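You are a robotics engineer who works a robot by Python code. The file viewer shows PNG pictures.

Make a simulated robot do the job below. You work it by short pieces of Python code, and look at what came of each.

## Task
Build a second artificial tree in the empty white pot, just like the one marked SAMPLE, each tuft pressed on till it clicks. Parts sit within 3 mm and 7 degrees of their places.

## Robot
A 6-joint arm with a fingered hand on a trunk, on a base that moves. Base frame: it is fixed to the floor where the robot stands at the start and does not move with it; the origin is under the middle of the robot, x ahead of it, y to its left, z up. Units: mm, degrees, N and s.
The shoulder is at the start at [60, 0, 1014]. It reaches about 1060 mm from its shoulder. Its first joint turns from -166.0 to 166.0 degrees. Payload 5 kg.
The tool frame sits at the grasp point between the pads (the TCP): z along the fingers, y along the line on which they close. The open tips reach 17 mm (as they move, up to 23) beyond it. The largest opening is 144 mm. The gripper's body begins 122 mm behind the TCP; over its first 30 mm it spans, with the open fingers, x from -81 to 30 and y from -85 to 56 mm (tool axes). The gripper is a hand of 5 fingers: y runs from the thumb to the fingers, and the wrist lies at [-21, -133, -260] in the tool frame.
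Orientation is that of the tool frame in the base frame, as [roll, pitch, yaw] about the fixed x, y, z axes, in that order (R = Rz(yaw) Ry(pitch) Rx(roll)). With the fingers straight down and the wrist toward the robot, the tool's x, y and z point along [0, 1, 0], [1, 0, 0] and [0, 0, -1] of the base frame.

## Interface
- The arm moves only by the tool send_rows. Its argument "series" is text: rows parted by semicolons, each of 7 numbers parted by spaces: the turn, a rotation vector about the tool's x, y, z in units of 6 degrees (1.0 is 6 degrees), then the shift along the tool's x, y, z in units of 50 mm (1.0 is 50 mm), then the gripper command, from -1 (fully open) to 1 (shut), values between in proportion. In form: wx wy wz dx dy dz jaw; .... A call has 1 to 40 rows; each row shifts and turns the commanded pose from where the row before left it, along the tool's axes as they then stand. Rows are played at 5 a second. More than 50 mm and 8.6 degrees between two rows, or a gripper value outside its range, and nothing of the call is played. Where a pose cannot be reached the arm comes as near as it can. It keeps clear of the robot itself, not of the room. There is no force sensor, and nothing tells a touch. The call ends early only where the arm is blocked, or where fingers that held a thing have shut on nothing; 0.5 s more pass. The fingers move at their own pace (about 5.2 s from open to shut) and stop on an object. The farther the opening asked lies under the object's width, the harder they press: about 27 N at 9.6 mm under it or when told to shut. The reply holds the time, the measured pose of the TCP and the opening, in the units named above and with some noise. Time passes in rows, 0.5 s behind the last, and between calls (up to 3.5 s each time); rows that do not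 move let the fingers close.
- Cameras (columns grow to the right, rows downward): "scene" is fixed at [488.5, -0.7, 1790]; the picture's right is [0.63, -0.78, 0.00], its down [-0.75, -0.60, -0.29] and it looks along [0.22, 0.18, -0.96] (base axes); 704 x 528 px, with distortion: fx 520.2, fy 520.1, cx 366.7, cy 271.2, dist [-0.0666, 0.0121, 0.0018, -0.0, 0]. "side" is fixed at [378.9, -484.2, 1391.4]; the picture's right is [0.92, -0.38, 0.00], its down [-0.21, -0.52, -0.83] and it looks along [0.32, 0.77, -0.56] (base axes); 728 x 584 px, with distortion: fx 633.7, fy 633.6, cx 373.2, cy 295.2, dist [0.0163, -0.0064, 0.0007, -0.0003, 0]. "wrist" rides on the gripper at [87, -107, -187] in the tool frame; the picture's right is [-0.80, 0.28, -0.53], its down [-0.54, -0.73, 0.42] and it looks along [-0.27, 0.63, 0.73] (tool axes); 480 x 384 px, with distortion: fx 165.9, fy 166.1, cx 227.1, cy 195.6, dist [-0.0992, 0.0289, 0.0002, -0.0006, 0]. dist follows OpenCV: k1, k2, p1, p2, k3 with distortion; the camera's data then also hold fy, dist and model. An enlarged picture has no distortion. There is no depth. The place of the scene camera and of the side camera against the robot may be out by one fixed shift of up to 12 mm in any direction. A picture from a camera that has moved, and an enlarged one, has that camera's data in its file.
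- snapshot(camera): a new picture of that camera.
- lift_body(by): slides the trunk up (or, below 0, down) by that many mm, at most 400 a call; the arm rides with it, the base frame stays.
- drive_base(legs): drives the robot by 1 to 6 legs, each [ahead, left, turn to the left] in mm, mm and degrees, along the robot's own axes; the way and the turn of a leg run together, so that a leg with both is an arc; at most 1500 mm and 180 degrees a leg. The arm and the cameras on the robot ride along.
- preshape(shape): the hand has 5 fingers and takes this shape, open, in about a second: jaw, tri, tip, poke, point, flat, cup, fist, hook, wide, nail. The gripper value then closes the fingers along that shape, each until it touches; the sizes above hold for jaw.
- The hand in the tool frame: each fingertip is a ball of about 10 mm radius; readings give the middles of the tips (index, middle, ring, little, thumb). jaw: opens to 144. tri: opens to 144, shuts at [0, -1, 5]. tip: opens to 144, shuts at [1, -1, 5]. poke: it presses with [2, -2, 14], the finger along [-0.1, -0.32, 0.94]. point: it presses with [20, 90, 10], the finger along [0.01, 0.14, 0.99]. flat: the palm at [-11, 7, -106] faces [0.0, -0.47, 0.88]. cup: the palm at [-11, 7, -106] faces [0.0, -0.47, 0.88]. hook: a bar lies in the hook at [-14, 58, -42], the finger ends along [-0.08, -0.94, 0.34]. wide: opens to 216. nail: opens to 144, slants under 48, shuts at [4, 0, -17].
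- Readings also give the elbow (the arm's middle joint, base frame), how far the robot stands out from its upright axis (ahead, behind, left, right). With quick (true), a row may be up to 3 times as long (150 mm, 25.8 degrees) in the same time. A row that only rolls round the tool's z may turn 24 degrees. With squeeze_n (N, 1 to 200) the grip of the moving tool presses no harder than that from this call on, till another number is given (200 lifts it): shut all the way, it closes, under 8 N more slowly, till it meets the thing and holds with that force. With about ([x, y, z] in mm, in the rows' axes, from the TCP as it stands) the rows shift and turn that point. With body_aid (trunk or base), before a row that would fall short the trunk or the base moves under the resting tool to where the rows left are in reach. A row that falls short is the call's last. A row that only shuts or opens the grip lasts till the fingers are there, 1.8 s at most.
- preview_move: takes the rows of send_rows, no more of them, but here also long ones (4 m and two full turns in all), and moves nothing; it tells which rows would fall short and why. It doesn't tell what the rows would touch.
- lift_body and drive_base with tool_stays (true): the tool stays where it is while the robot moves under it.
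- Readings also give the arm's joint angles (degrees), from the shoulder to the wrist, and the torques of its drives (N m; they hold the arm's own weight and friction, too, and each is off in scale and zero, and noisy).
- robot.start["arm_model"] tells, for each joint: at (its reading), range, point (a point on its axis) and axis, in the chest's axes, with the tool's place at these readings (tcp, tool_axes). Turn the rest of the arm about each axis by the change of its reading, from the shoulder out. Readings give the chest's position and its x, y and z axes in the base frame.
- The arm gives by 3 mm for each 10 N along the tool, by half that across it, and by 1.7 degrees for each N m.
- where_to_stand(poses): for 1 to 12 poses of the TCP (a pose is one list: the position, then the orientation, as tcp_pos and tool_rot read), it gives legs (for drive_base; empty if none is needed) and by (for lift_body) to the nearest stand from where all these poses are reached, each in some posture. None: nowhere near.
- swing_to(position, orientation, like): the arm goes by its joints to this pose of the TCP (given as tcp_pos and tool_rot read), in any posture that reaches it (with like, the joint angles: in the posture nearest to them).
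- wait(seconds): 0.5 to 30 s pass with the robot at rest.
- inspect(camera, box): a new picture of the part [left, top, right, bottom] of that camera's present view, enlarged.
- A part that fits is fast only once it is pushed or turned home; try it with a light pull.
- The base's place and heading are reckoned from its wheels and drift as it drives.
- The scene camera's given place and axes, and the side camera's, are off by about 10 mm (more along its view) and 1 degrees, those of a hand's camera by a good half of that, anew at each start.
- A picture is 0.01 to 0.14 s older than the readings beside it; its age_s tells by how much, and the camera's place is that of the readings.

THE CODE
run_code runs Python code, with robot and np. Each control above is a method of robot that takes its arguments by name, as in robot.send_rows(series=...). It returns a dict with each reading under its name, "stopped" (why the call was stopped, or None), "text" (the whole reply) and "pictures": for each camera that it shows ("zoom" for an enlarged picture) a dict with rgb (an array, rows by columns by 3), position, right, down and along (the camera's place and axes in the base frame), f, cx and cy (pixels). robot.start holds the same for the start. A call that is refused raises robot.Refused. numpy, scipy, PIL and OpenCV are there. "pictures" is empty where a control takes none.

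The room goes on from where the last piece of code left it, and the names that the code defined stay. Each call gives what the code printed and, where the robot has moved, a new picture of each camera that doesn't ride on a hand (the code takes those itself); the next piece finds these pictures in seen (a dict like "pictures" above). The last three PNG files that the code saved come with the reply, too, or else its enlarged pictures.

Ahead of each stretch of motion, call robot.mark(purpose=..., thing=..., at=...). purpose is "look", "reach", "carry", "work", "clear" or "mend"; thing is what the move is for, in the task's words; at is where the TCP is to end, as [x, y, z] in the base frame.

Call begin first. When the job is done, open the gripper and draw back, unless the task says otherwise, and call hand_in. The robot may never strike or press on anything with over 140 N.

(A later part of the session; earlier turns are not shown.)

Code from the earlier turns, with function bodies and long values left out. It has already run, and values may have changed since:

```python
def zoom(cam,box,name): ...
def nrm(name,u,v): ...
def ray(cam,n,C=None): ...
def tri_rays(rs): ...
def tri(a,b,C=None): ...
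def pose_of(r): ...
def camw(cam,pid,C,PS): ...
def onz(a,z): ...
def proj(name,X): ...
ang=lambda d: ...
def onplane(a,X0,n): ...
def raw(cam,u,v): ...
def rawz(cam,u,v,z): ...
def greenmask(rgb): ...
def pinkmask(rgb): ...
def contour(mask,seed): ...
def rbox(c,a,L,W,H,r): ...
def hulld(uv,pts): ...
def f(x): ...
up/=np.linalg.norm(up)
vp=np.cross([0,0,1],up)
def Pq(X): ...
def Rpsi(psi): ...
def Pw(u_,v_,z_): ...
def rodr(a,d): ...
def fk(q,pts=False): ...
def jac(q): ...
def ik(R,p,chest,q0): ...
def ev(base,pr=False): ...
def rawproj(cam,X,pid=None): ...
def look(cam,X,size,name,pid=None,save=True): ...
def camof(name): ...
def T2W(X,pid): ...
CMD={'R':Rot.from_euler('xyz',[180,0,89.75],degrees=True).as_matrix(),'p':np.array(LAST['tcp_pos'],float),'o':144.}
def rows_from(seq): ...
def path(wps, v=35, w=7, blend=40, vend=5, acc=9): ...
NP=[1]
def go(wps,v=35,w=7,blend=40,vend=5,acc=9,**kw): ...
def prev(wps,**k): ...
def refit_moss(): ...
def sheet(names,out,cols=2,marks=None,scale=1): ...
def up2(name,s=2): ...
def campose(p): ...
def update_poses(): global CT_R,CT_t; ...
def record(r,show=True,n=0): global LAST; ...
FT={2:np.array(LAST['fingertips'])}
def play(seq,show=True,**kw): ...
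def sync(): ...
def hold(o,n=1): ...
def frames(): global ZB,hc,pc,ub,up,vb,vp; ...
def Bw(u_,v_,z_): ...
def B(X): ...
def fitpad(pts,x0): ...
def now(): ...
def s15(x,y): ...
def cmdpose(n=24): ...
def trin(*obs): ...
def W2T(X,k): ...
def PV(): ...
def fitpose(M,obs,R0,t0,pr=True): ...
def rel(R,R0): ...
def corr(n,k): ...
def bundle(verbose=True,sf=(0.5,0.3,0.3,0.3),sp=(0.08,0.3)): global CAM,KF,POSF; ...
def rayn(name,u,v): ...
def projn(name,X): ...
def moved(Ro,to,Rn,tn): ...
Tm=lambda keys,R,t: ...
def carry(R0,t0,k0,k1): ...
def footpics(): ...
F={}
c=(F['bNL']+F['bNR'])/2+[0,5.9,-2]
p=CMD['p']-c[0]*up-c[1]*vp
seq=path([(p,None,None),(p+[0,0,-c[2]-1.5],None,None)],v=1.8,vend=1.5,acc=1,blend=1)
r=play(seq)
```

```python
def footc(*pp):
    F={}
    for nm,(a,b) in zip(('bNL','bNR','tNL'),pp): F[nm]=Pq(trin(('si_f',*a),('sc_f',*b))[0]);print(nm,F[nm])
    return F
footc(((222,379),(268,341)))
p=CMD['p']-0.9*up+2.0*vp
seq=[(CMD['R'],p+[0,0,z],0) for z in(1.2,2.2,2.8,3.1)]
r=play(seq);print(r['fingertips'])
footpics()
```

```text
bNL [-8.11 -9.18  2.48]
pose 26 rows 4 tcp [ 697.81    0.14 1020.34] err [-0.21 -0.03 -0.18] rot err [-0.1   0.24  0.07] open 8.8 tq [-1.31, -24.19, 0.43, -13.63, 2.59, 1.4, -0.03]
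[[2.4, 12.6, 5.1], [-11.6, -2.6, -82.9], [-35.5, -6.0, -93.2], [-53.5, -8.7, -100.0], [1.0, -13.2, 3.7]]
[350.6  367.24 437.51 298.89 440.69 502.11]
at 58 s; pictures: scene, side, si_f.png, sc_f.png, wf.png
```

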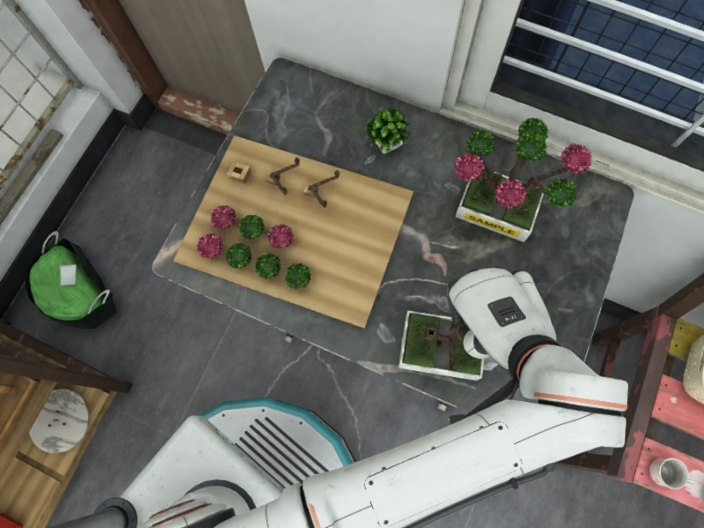

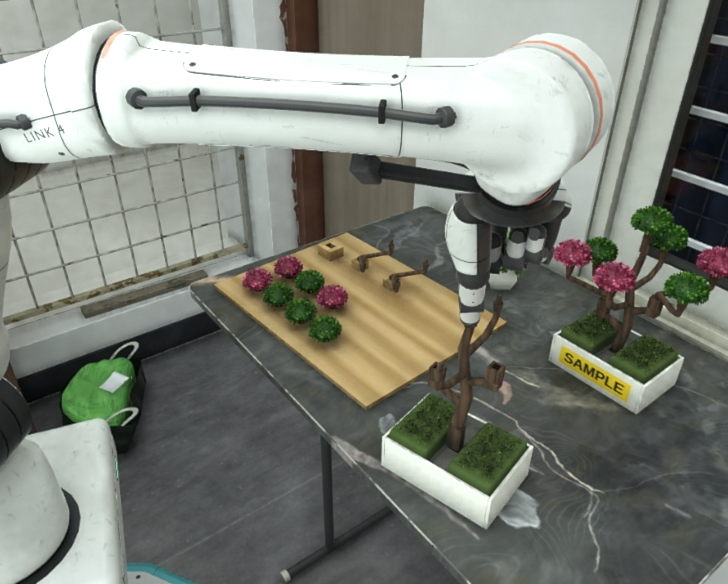

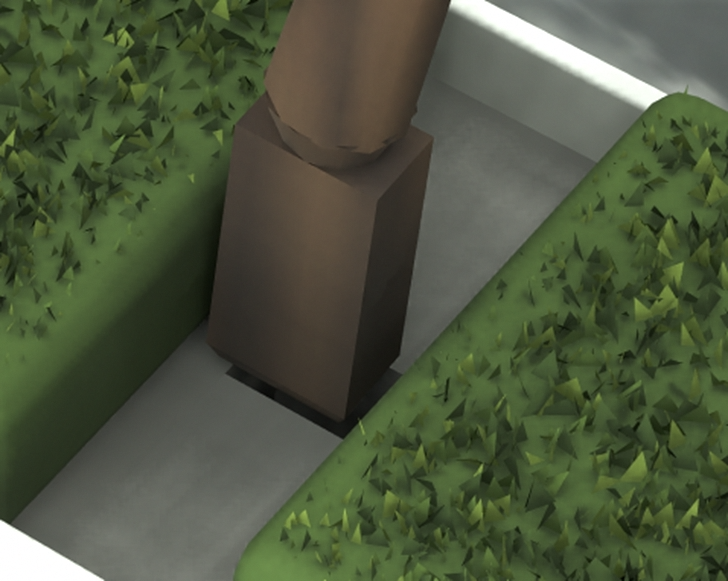

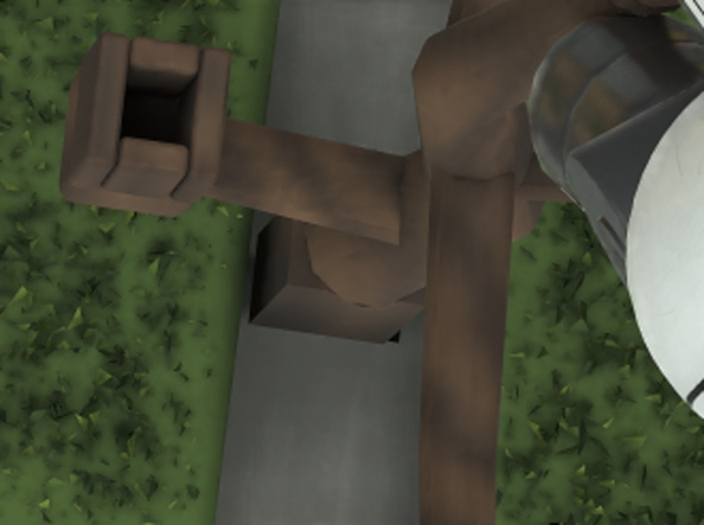

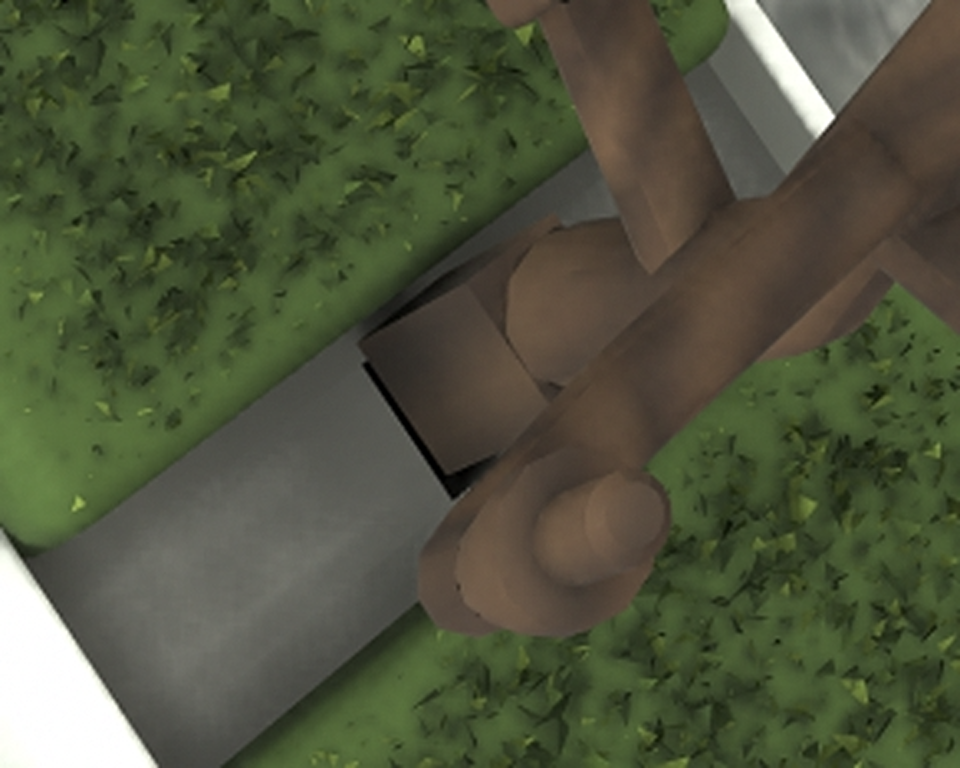

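```python
F=footc(((207,346),(249,321)),((347,414),(384,344)))
c=(F['bNL']+F['bNR'])/2+[0,5.9,-2];print(c)
p=CMD['p']-0.75*(c[0]*up+c[1]*vp)+[0,0,-1.5]
seq=[(CMD['R'],CMD['p']+(p-CMD['p'])*f,0) for f in(.35,.7,1)]
r=play(seq);print(r['fingertips'])
footpics()
```

```text
bNL [-11.21  -7.36   4.17]
bNR [ 6.78 -7.56  5.62]
[-2.22 -1.56  2.89]
pose 27 rows 3 tcp [ 700.7    -0.56 1018.03] err [ 0.85  0.14 -0.99] rot err [-0.12  0.15  0.05] open 8.9 tq [-1.78, -22.99, 0.92, -13.15, 2.55, 1.08, -0.01]
[[2.4, 12.6, 5.1], [-11.6, -2.6, -82.9], [-35.5, -6.0, -93.2], [-53.5, -8.7, -100.0], [1.0, -13.2, 3.7]]
[352.53 371.77 438.17 304.91 440.77 504.  ]
at 59 s; pictures: scene, side, si_f.png, sc_f.png, wf.png
```

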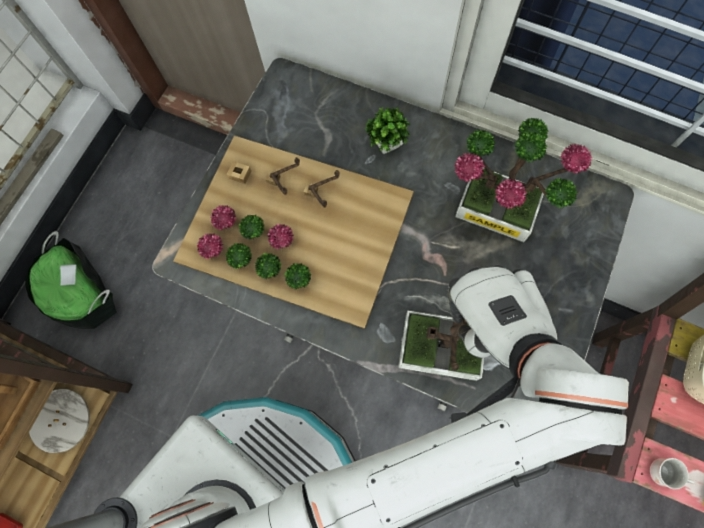

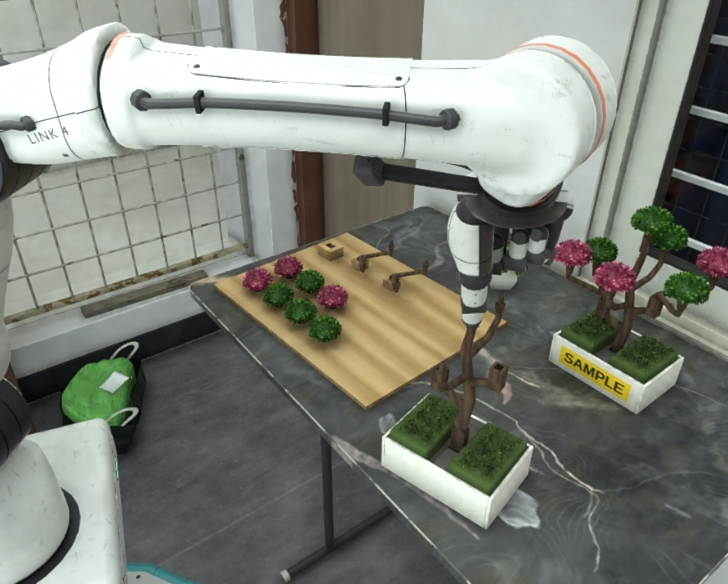

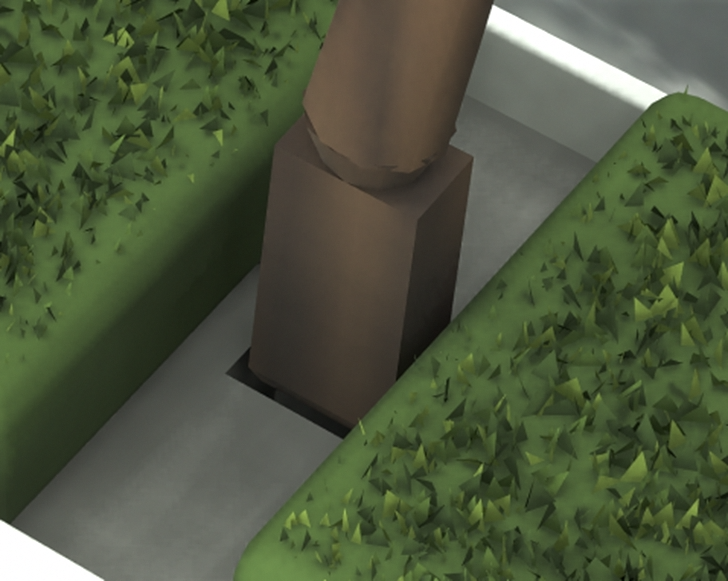

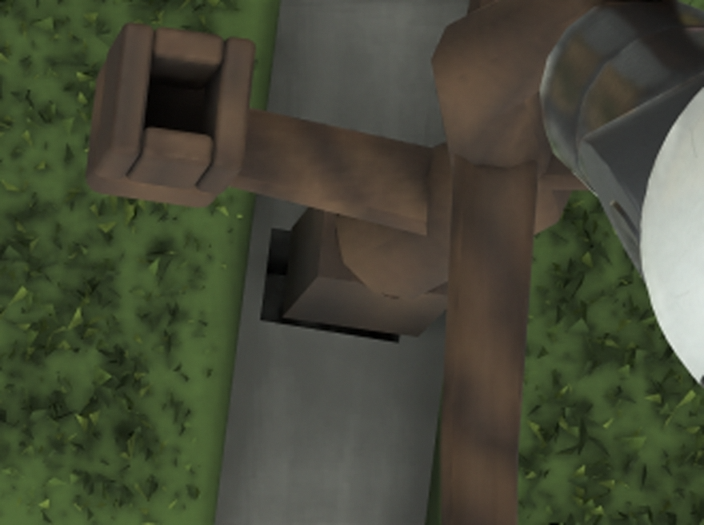

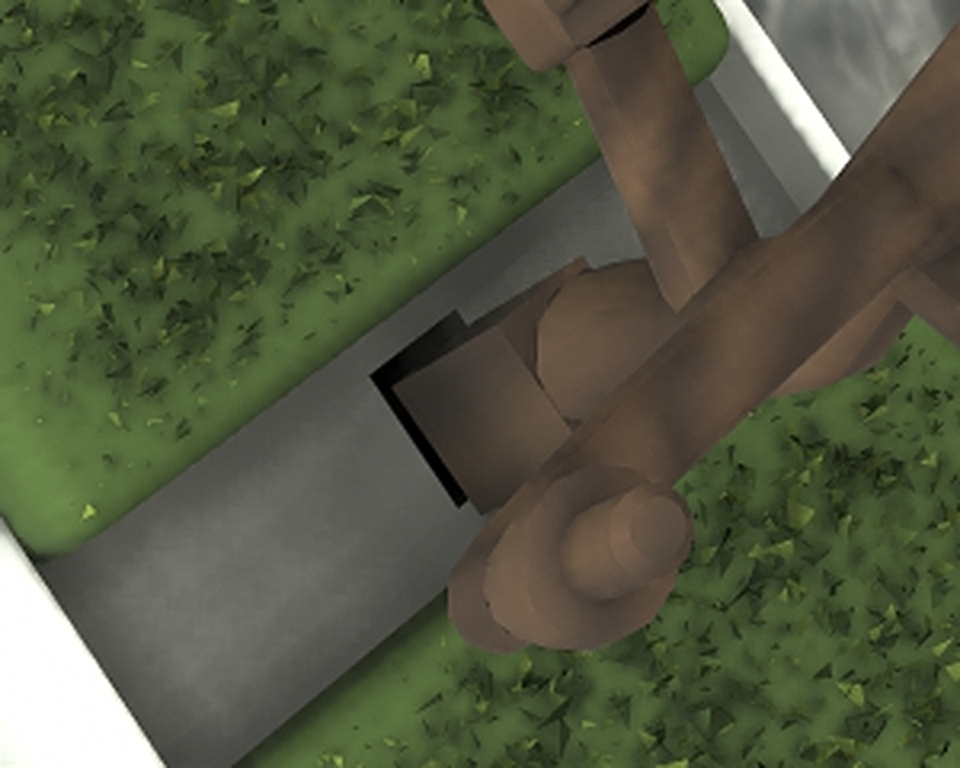

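```python
F=footc(((249,369),(282,317)))
p=CMD['p']-1.9*up-0.5*vp
seq=[(CMD['R'],CMD['p']+(p-CMD['p'])*f+[0,0,z],0) for f,z in((.4,.2),(.8,.2),(1,0),(1,-.5))]
r=play(seq);print(r['fingertips'])
footpics()
```

```text
bNL [-6.67 -5.7   2.16]
pose 28 rows 4 tcp [ 698.51   -0.35 1018.43] err [ 0.02 -1.05 -0.09] rot err [-0.16  0.13 -0.02] open 8.9 tq [-1.4, -24.37, 0.76, -13.61, 2.79, 1.22, -0.1]
[[2.4, 12.6, 5.1], [-11.6, -2.6, -82.9], [-35.5, -6.0, -93.2], [-53.5, -8.7, -100.0], [1.0, -13.2, 3.7]]
[345.87 380.62 433.13 312.07 436.43 515.94]
at 59 s; pictures: scene, side, si_f.png, sc_f.png, wf.png
```

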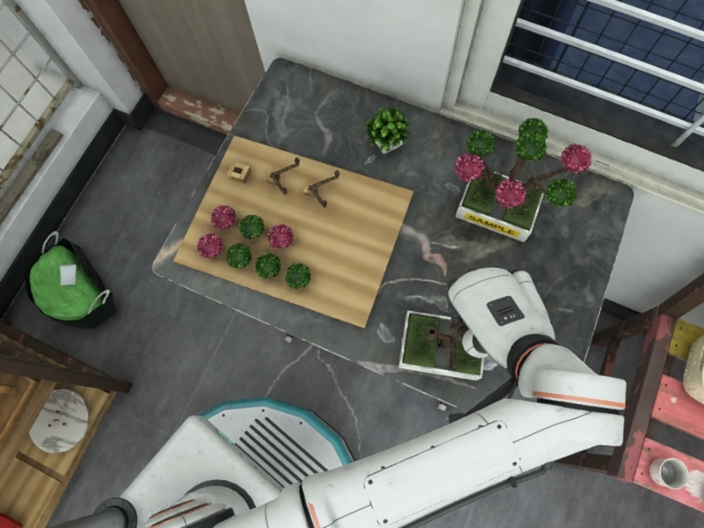

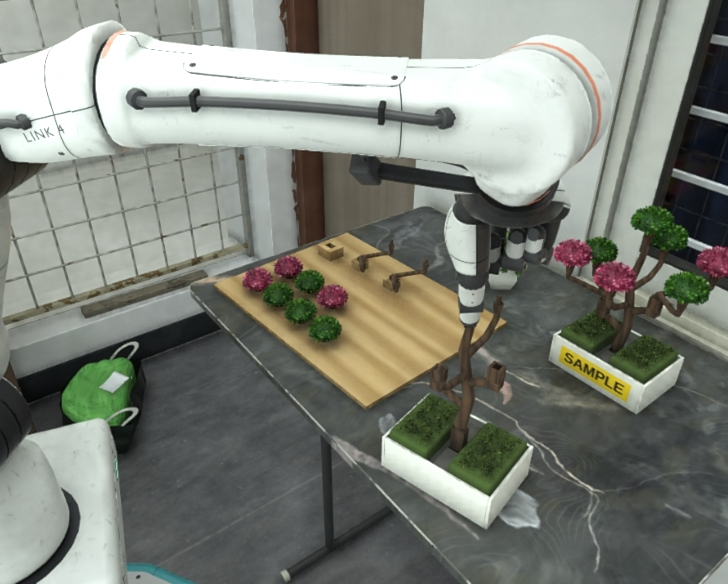

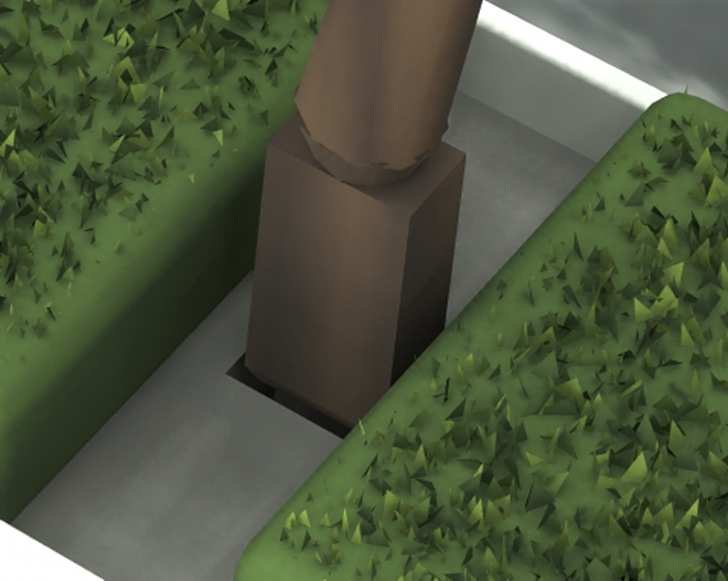

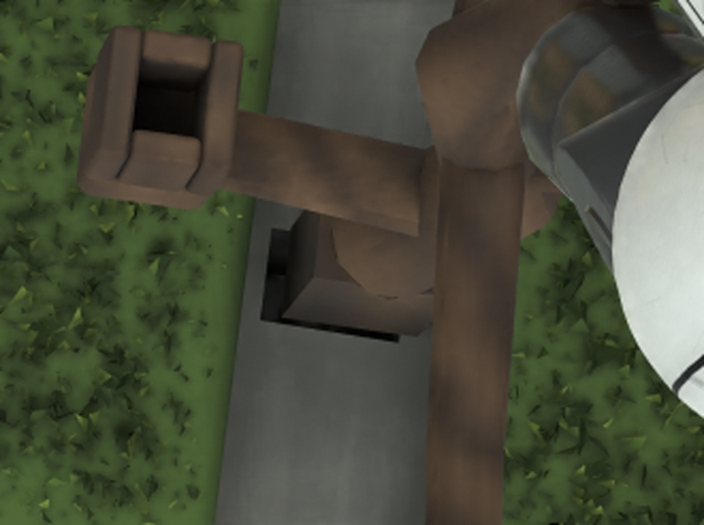

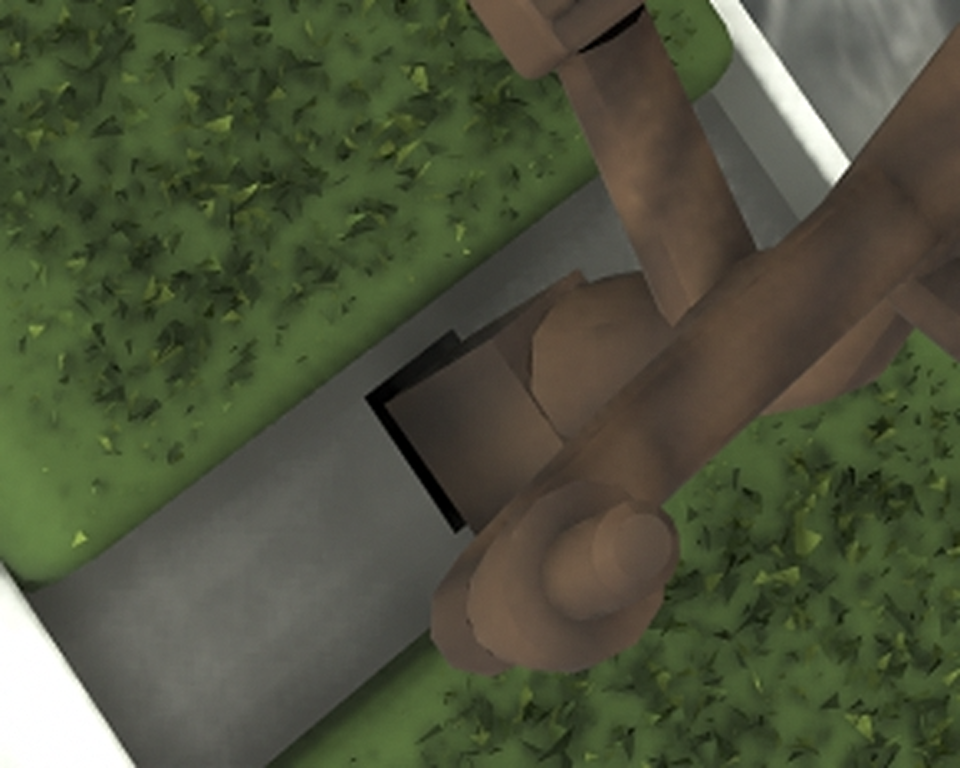

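```python
p=CMD['p']-1.8*up-0.4*vp
seq=[(CMD['R'],CMD['p']+(p-CMD['p'])*f+[0,0,z],0) for f,z in((.5,.1),(1,.2),(1,0))]
r=play(seq);print(r['fingertips'],r['robot x, y, heading'])
footpics()
```

```text
pose 29 rows 3 tcp [ 697.02    2.9  1016.98] err [-0.24  0.82 -1.54] rot err [-0.18  0.14  0.16] open 8.9 tq [-0.94, -23.56, 0.72, -12.9, 2.5, 1.14, -0.08]
[[2.4, 12.6, 5.1], [-11.6, -2.6, -82.9], [-35.5, -6.0, -93.2], [-53.5, -8.7, -100.0], [1.0, -13.2, 3.7]] [99.4, 132.2, -0.2]
[344.48 363.38 431.8  294.31 435.02 499.64]
at 60 s; pictures: scene, side, si_f.png, sc_f.png, wf.png
```

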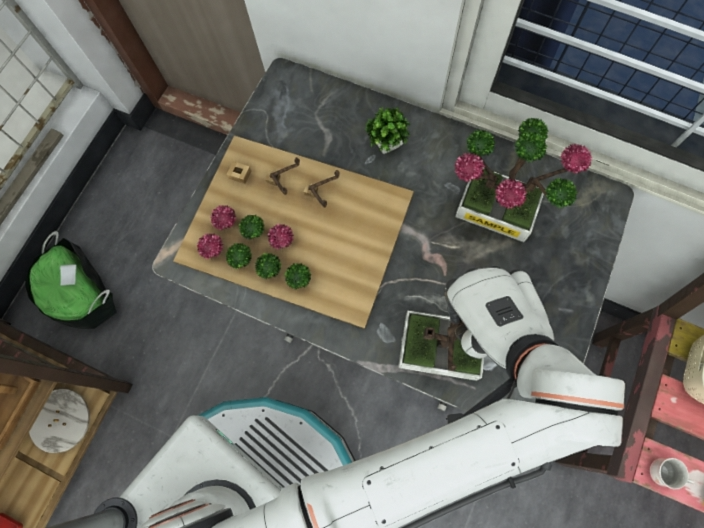

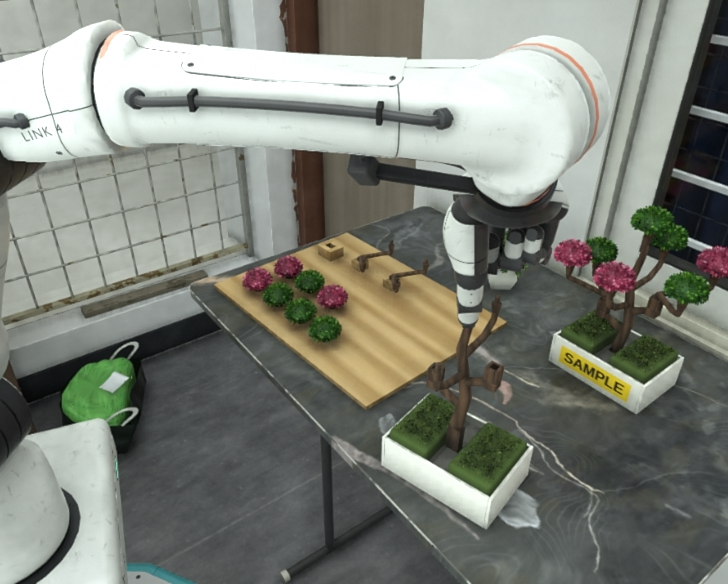

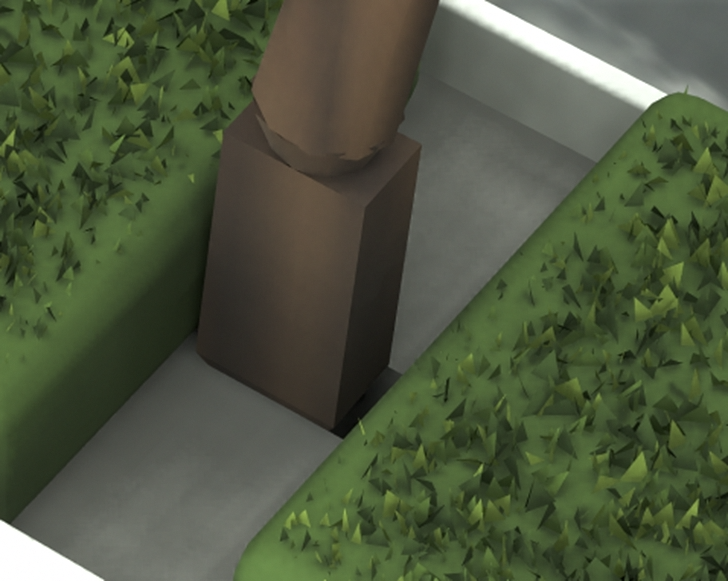

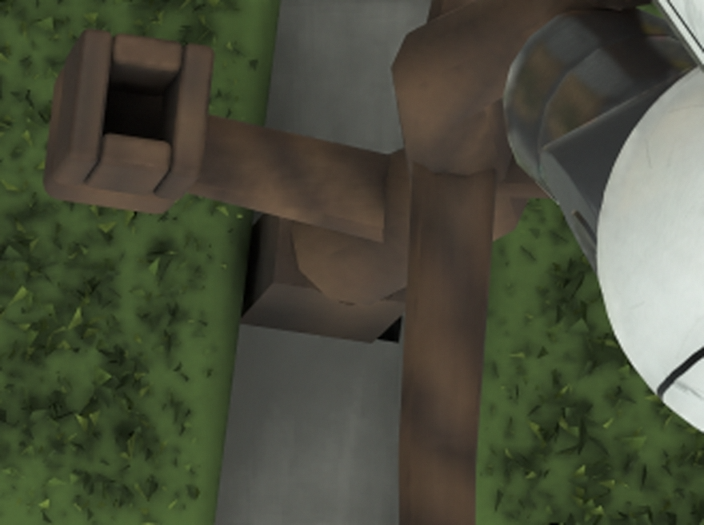

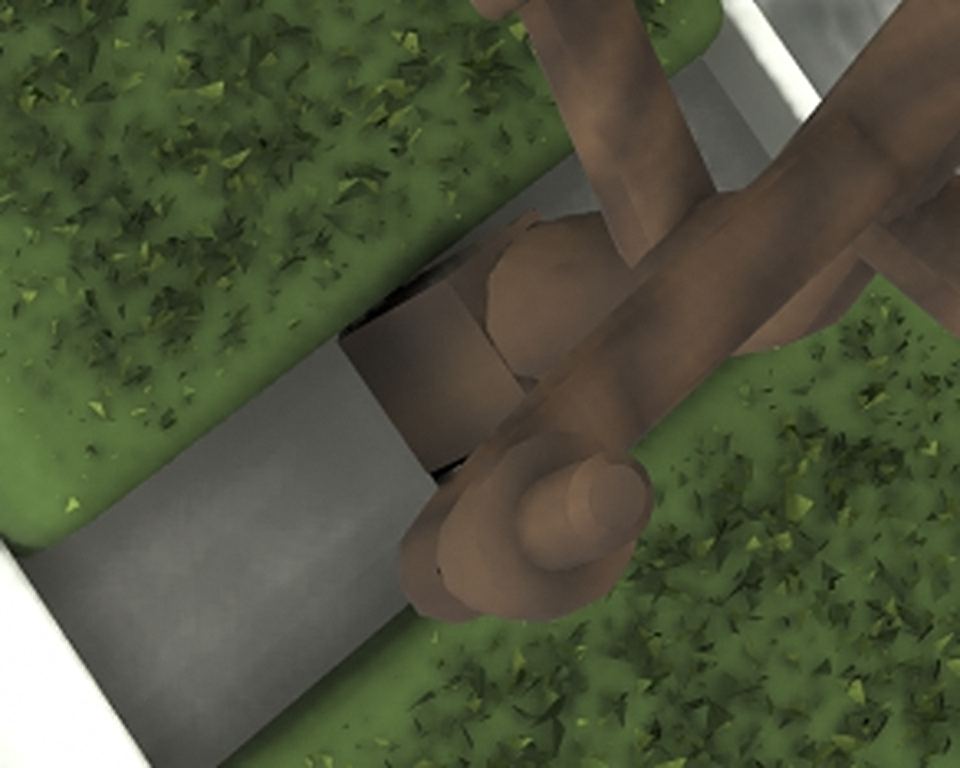

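```python
F=footc(((196,350),(239,322)))
d=9*up+2.8*vp
seq=[(CMD['R'],CMD['p']+d*f+[0,0,z],0) for f,z in((.05,-.8),(.25,-1),(.5,-1),(.75,-1),(1,-1))]
r=play(seq);print(r['fingertips'])
footpics()
```

```text
bNL [-12.41  -7.51   2.87]
pose 30 rows 5 tcp [ 703.29   -4.31 1016.99] err [-0.81  0.09 -0.53] rot err [-0.07  0.27  0.1 ] open 5.9 tq [-0.89, -24.05, 0.72, -12.05, 2.41, 1.0, -0.12]
[[2.4, 12.6, 5.1], [-11.6, -2.6, -82.9], [-35.5, -6.0, -93.2], [-53.5, -8.7, -100.0], [1.0, -10.6, 3.6]]
[349.76 370.67 438.67 302.43 440.75 507.06]
at 62 s; pictures: scene, side, si_f.png, sc_f.png, wf.png
```

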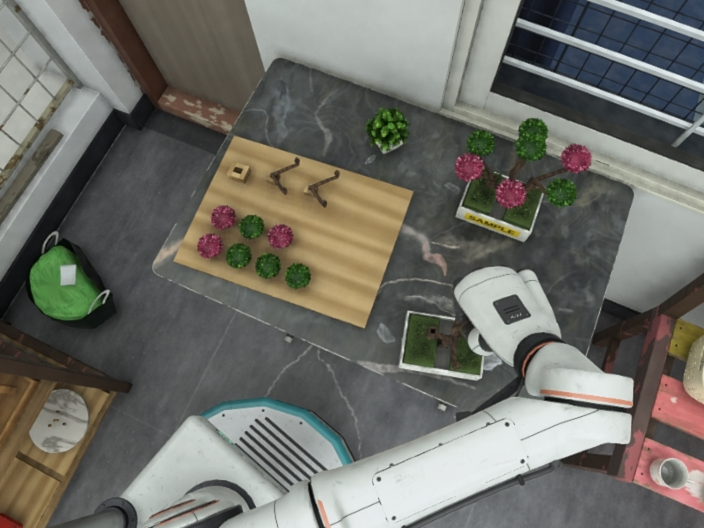

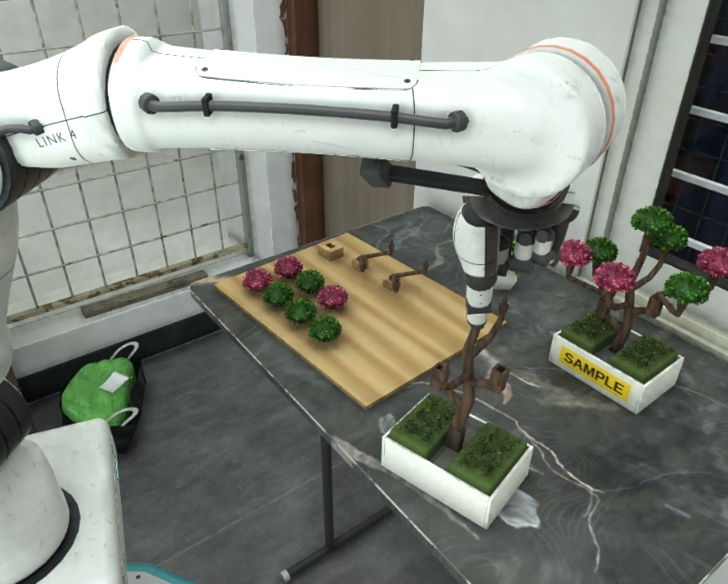

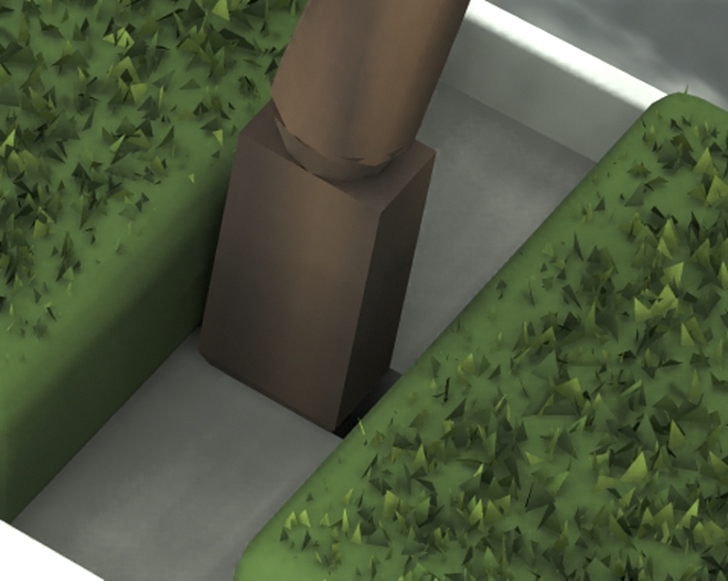

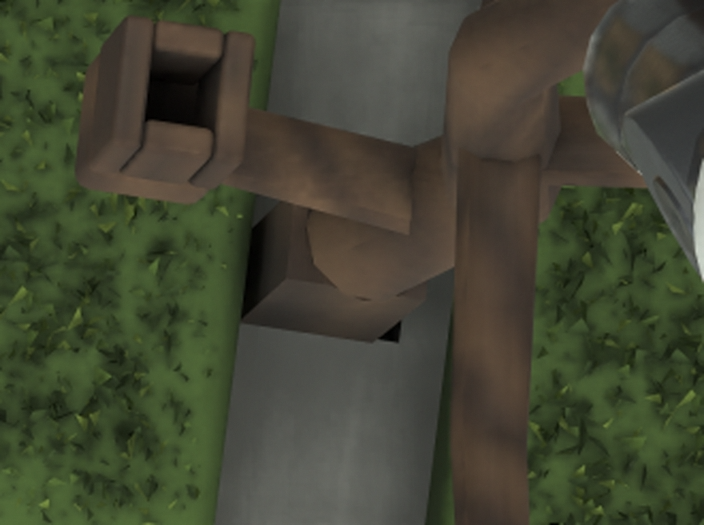

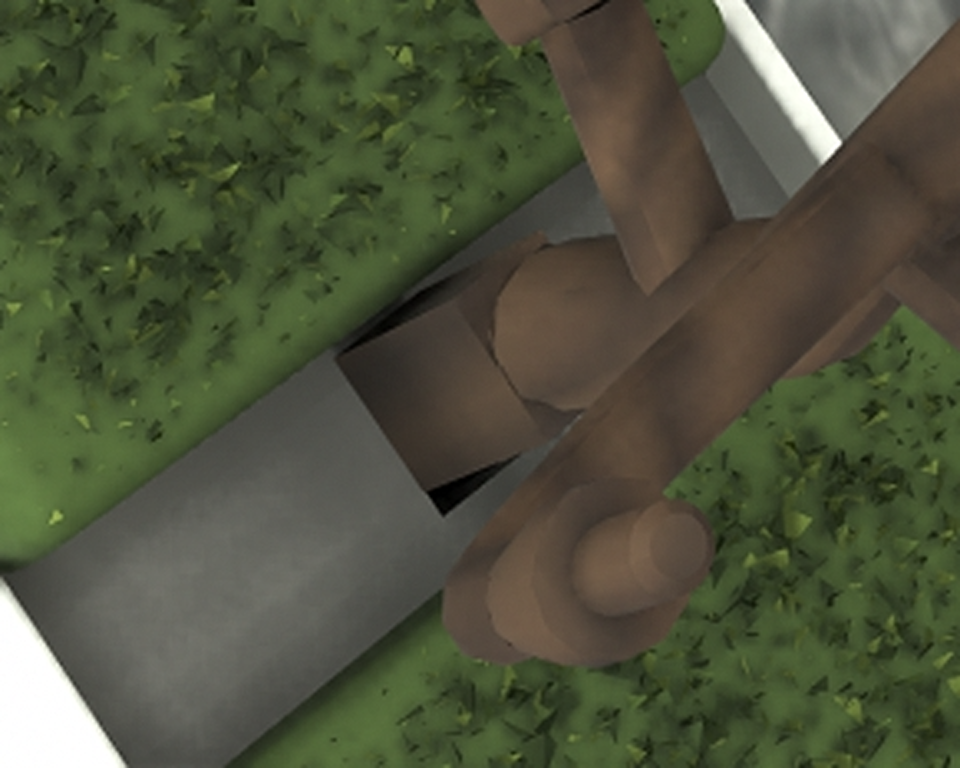

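```python
d=8*up+2*vp
seq=[(CMD['R'],CMD['p']+d*f+[0,0,z],0) for f,z in((.25,0),(.5,0),(.75,0),(1,0))]
r=play(seq);print(r['fingertips'])
footpics()
```

```text
pose 31 rows 4 tcp [ 709.78   -9.56 1015.89] err [ 0.02  0.85 -1.62] rot err [-0.05  0.19  0.05] open 6.4 tq [-1.04, -24.33, 0.33, -12.3, 2.48, 1.09, -0.12]
[[2.0, 11.1, 4.5], [-11.6, -2.6, -82.9], [-35.5, -6.0, -93.2], [-53.5, -8.7, -100.0], [0.9, -12.1, 3.6]]
[352.59 371.13 443.41 303.33 444.05 508.23]
at 63 s; pictures: scene, side, si_f.png, sc_f.png, wf.png
```

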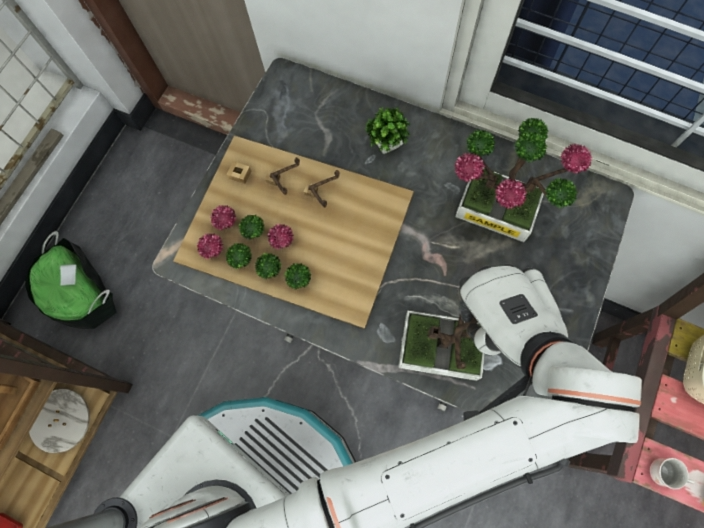

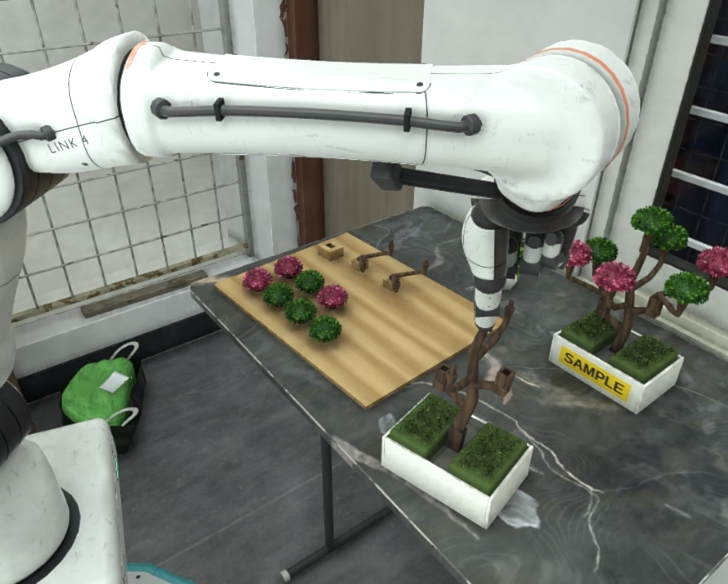

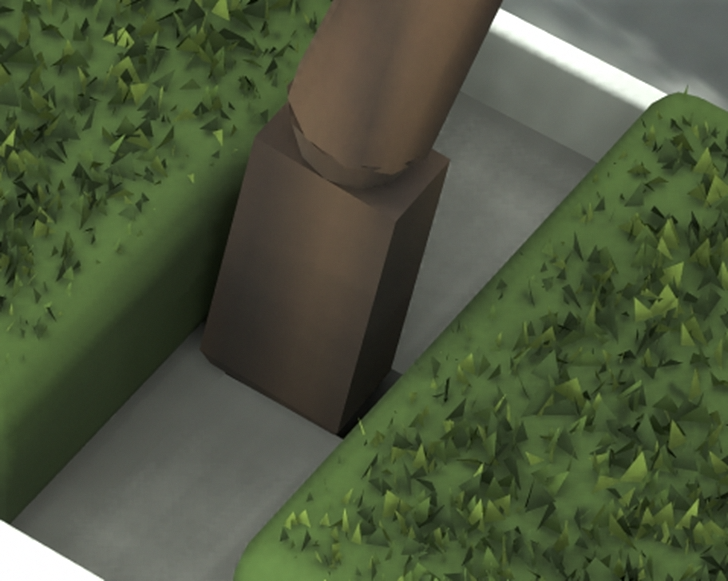

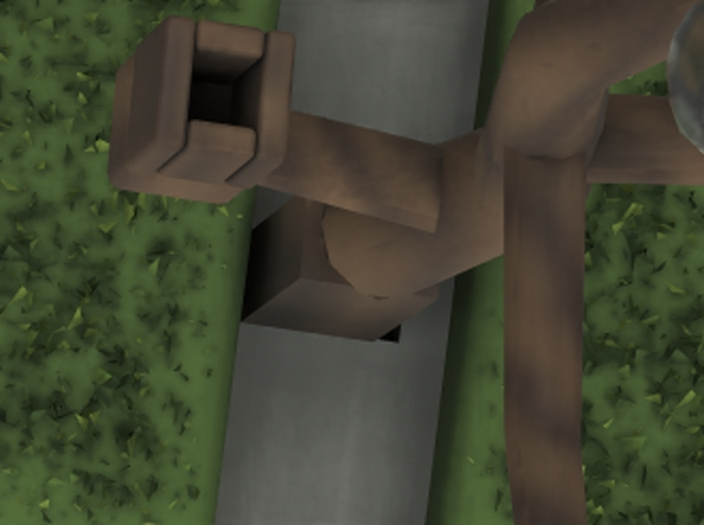

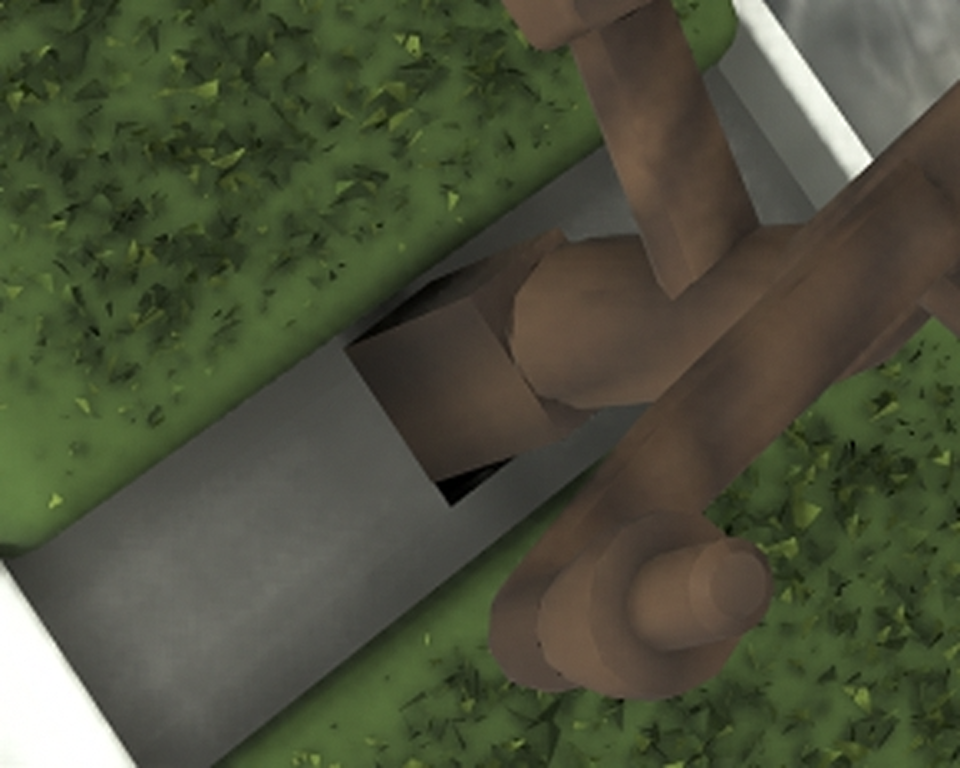

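```python
seq=[(CMD['R'],CMD['p']+[0,0,z],0) for z in(.4,.8,1.1,1.4)]
r=play(seq);print(r['fingertips'])
footpics()
```

```text
pose 32 rows 4 tcp [ 710.41   -9.09 1018.42] err [ 0.65  1.31 -0.49] rot err [-0.12  0.15  0.05] open 4.8 tq [-0.95, -25.86, 0.54, -13.53, 2.64, 1.33, -0.02]
[[2.0, 11.7, 4.9], [-12.3, -3.0, -83.5], [-36.8, -6.0, -94.9], [-52.3, -8.6, -101.0], [0.9, -12.1, 3.6]]
[359.74 378.93 450.6  311.14 450.82 515.66]
at 64 s; pictures: scene, side, si_f.png, sc_f.png, wf.png
```

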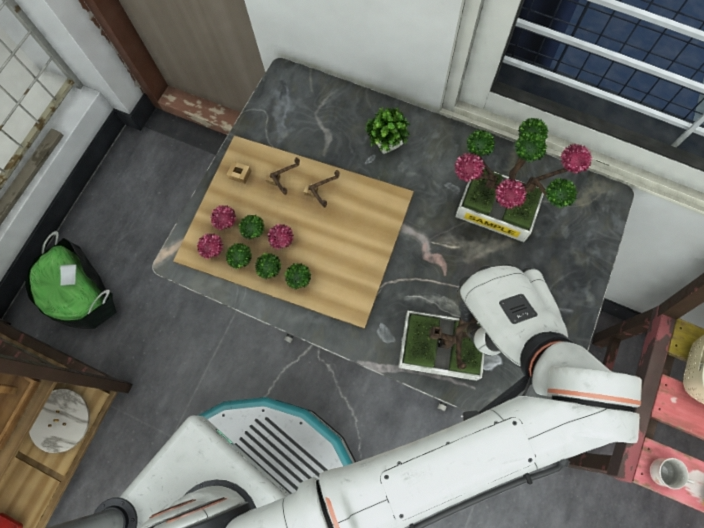

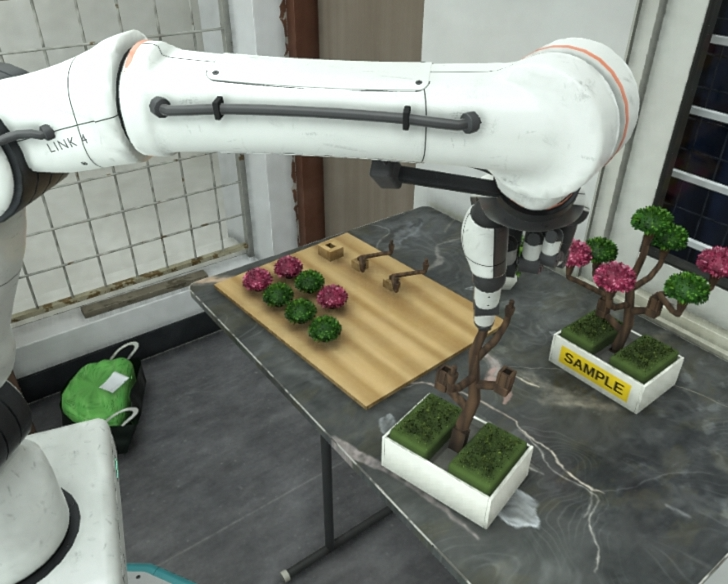

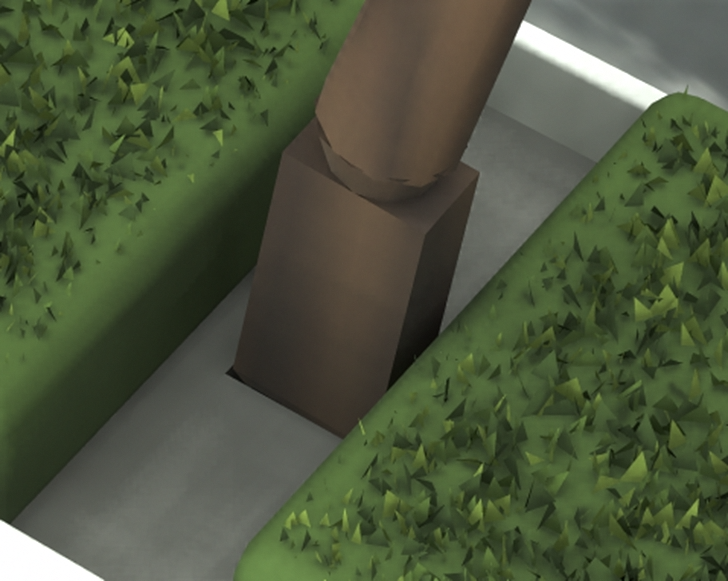

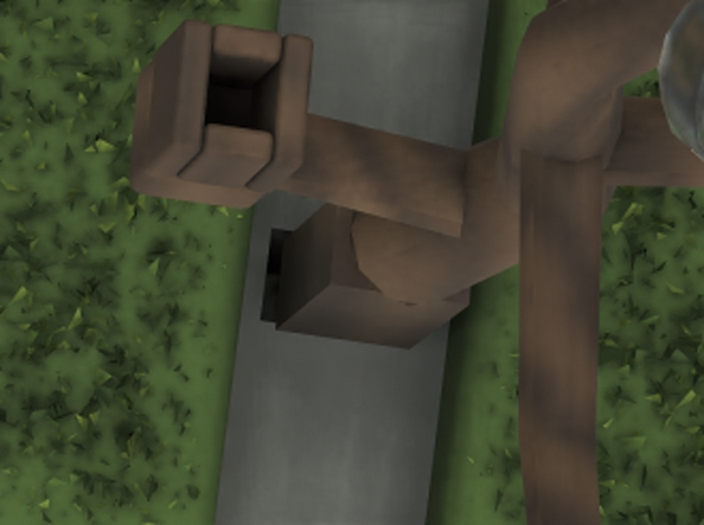

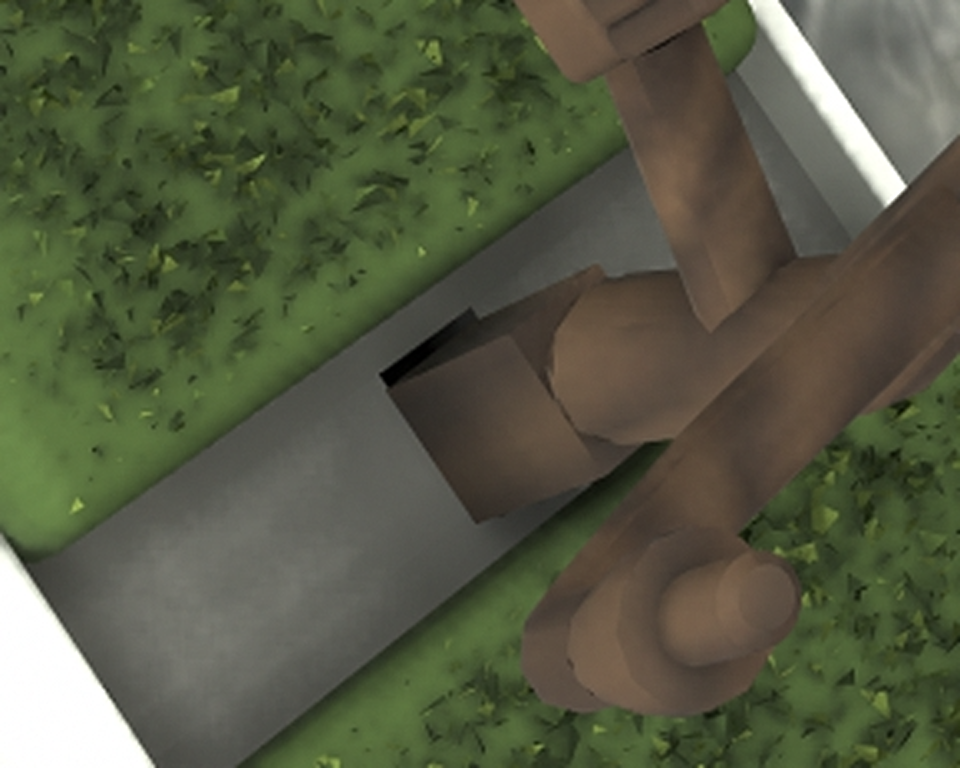

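```python
k=NP[0]
F=footc(((233,368),(275,328)))
print(Pq(trin(('si_f',283,151),('sc_f',332,285))[0]))
look('side',Pw(10,0,170),170,'si_b')
look('scene',Pw(10,-20,170),150,'sc_b')
look('wrist',T2W([0,0,5],k),90,'wa',k);up2('wa')
print(projn('wa',[T2W(f,k) for f in FT[k][[0,4]]]))
```

```text
bNL [-7.6  -7.55  3.24]
[-4.73 -6.88 38.2 ]
[[498.28 265.3 ]
 [443.61 481.73]]
at 64 s; pictures: si_b.png, sc_b.png, wa.png
```

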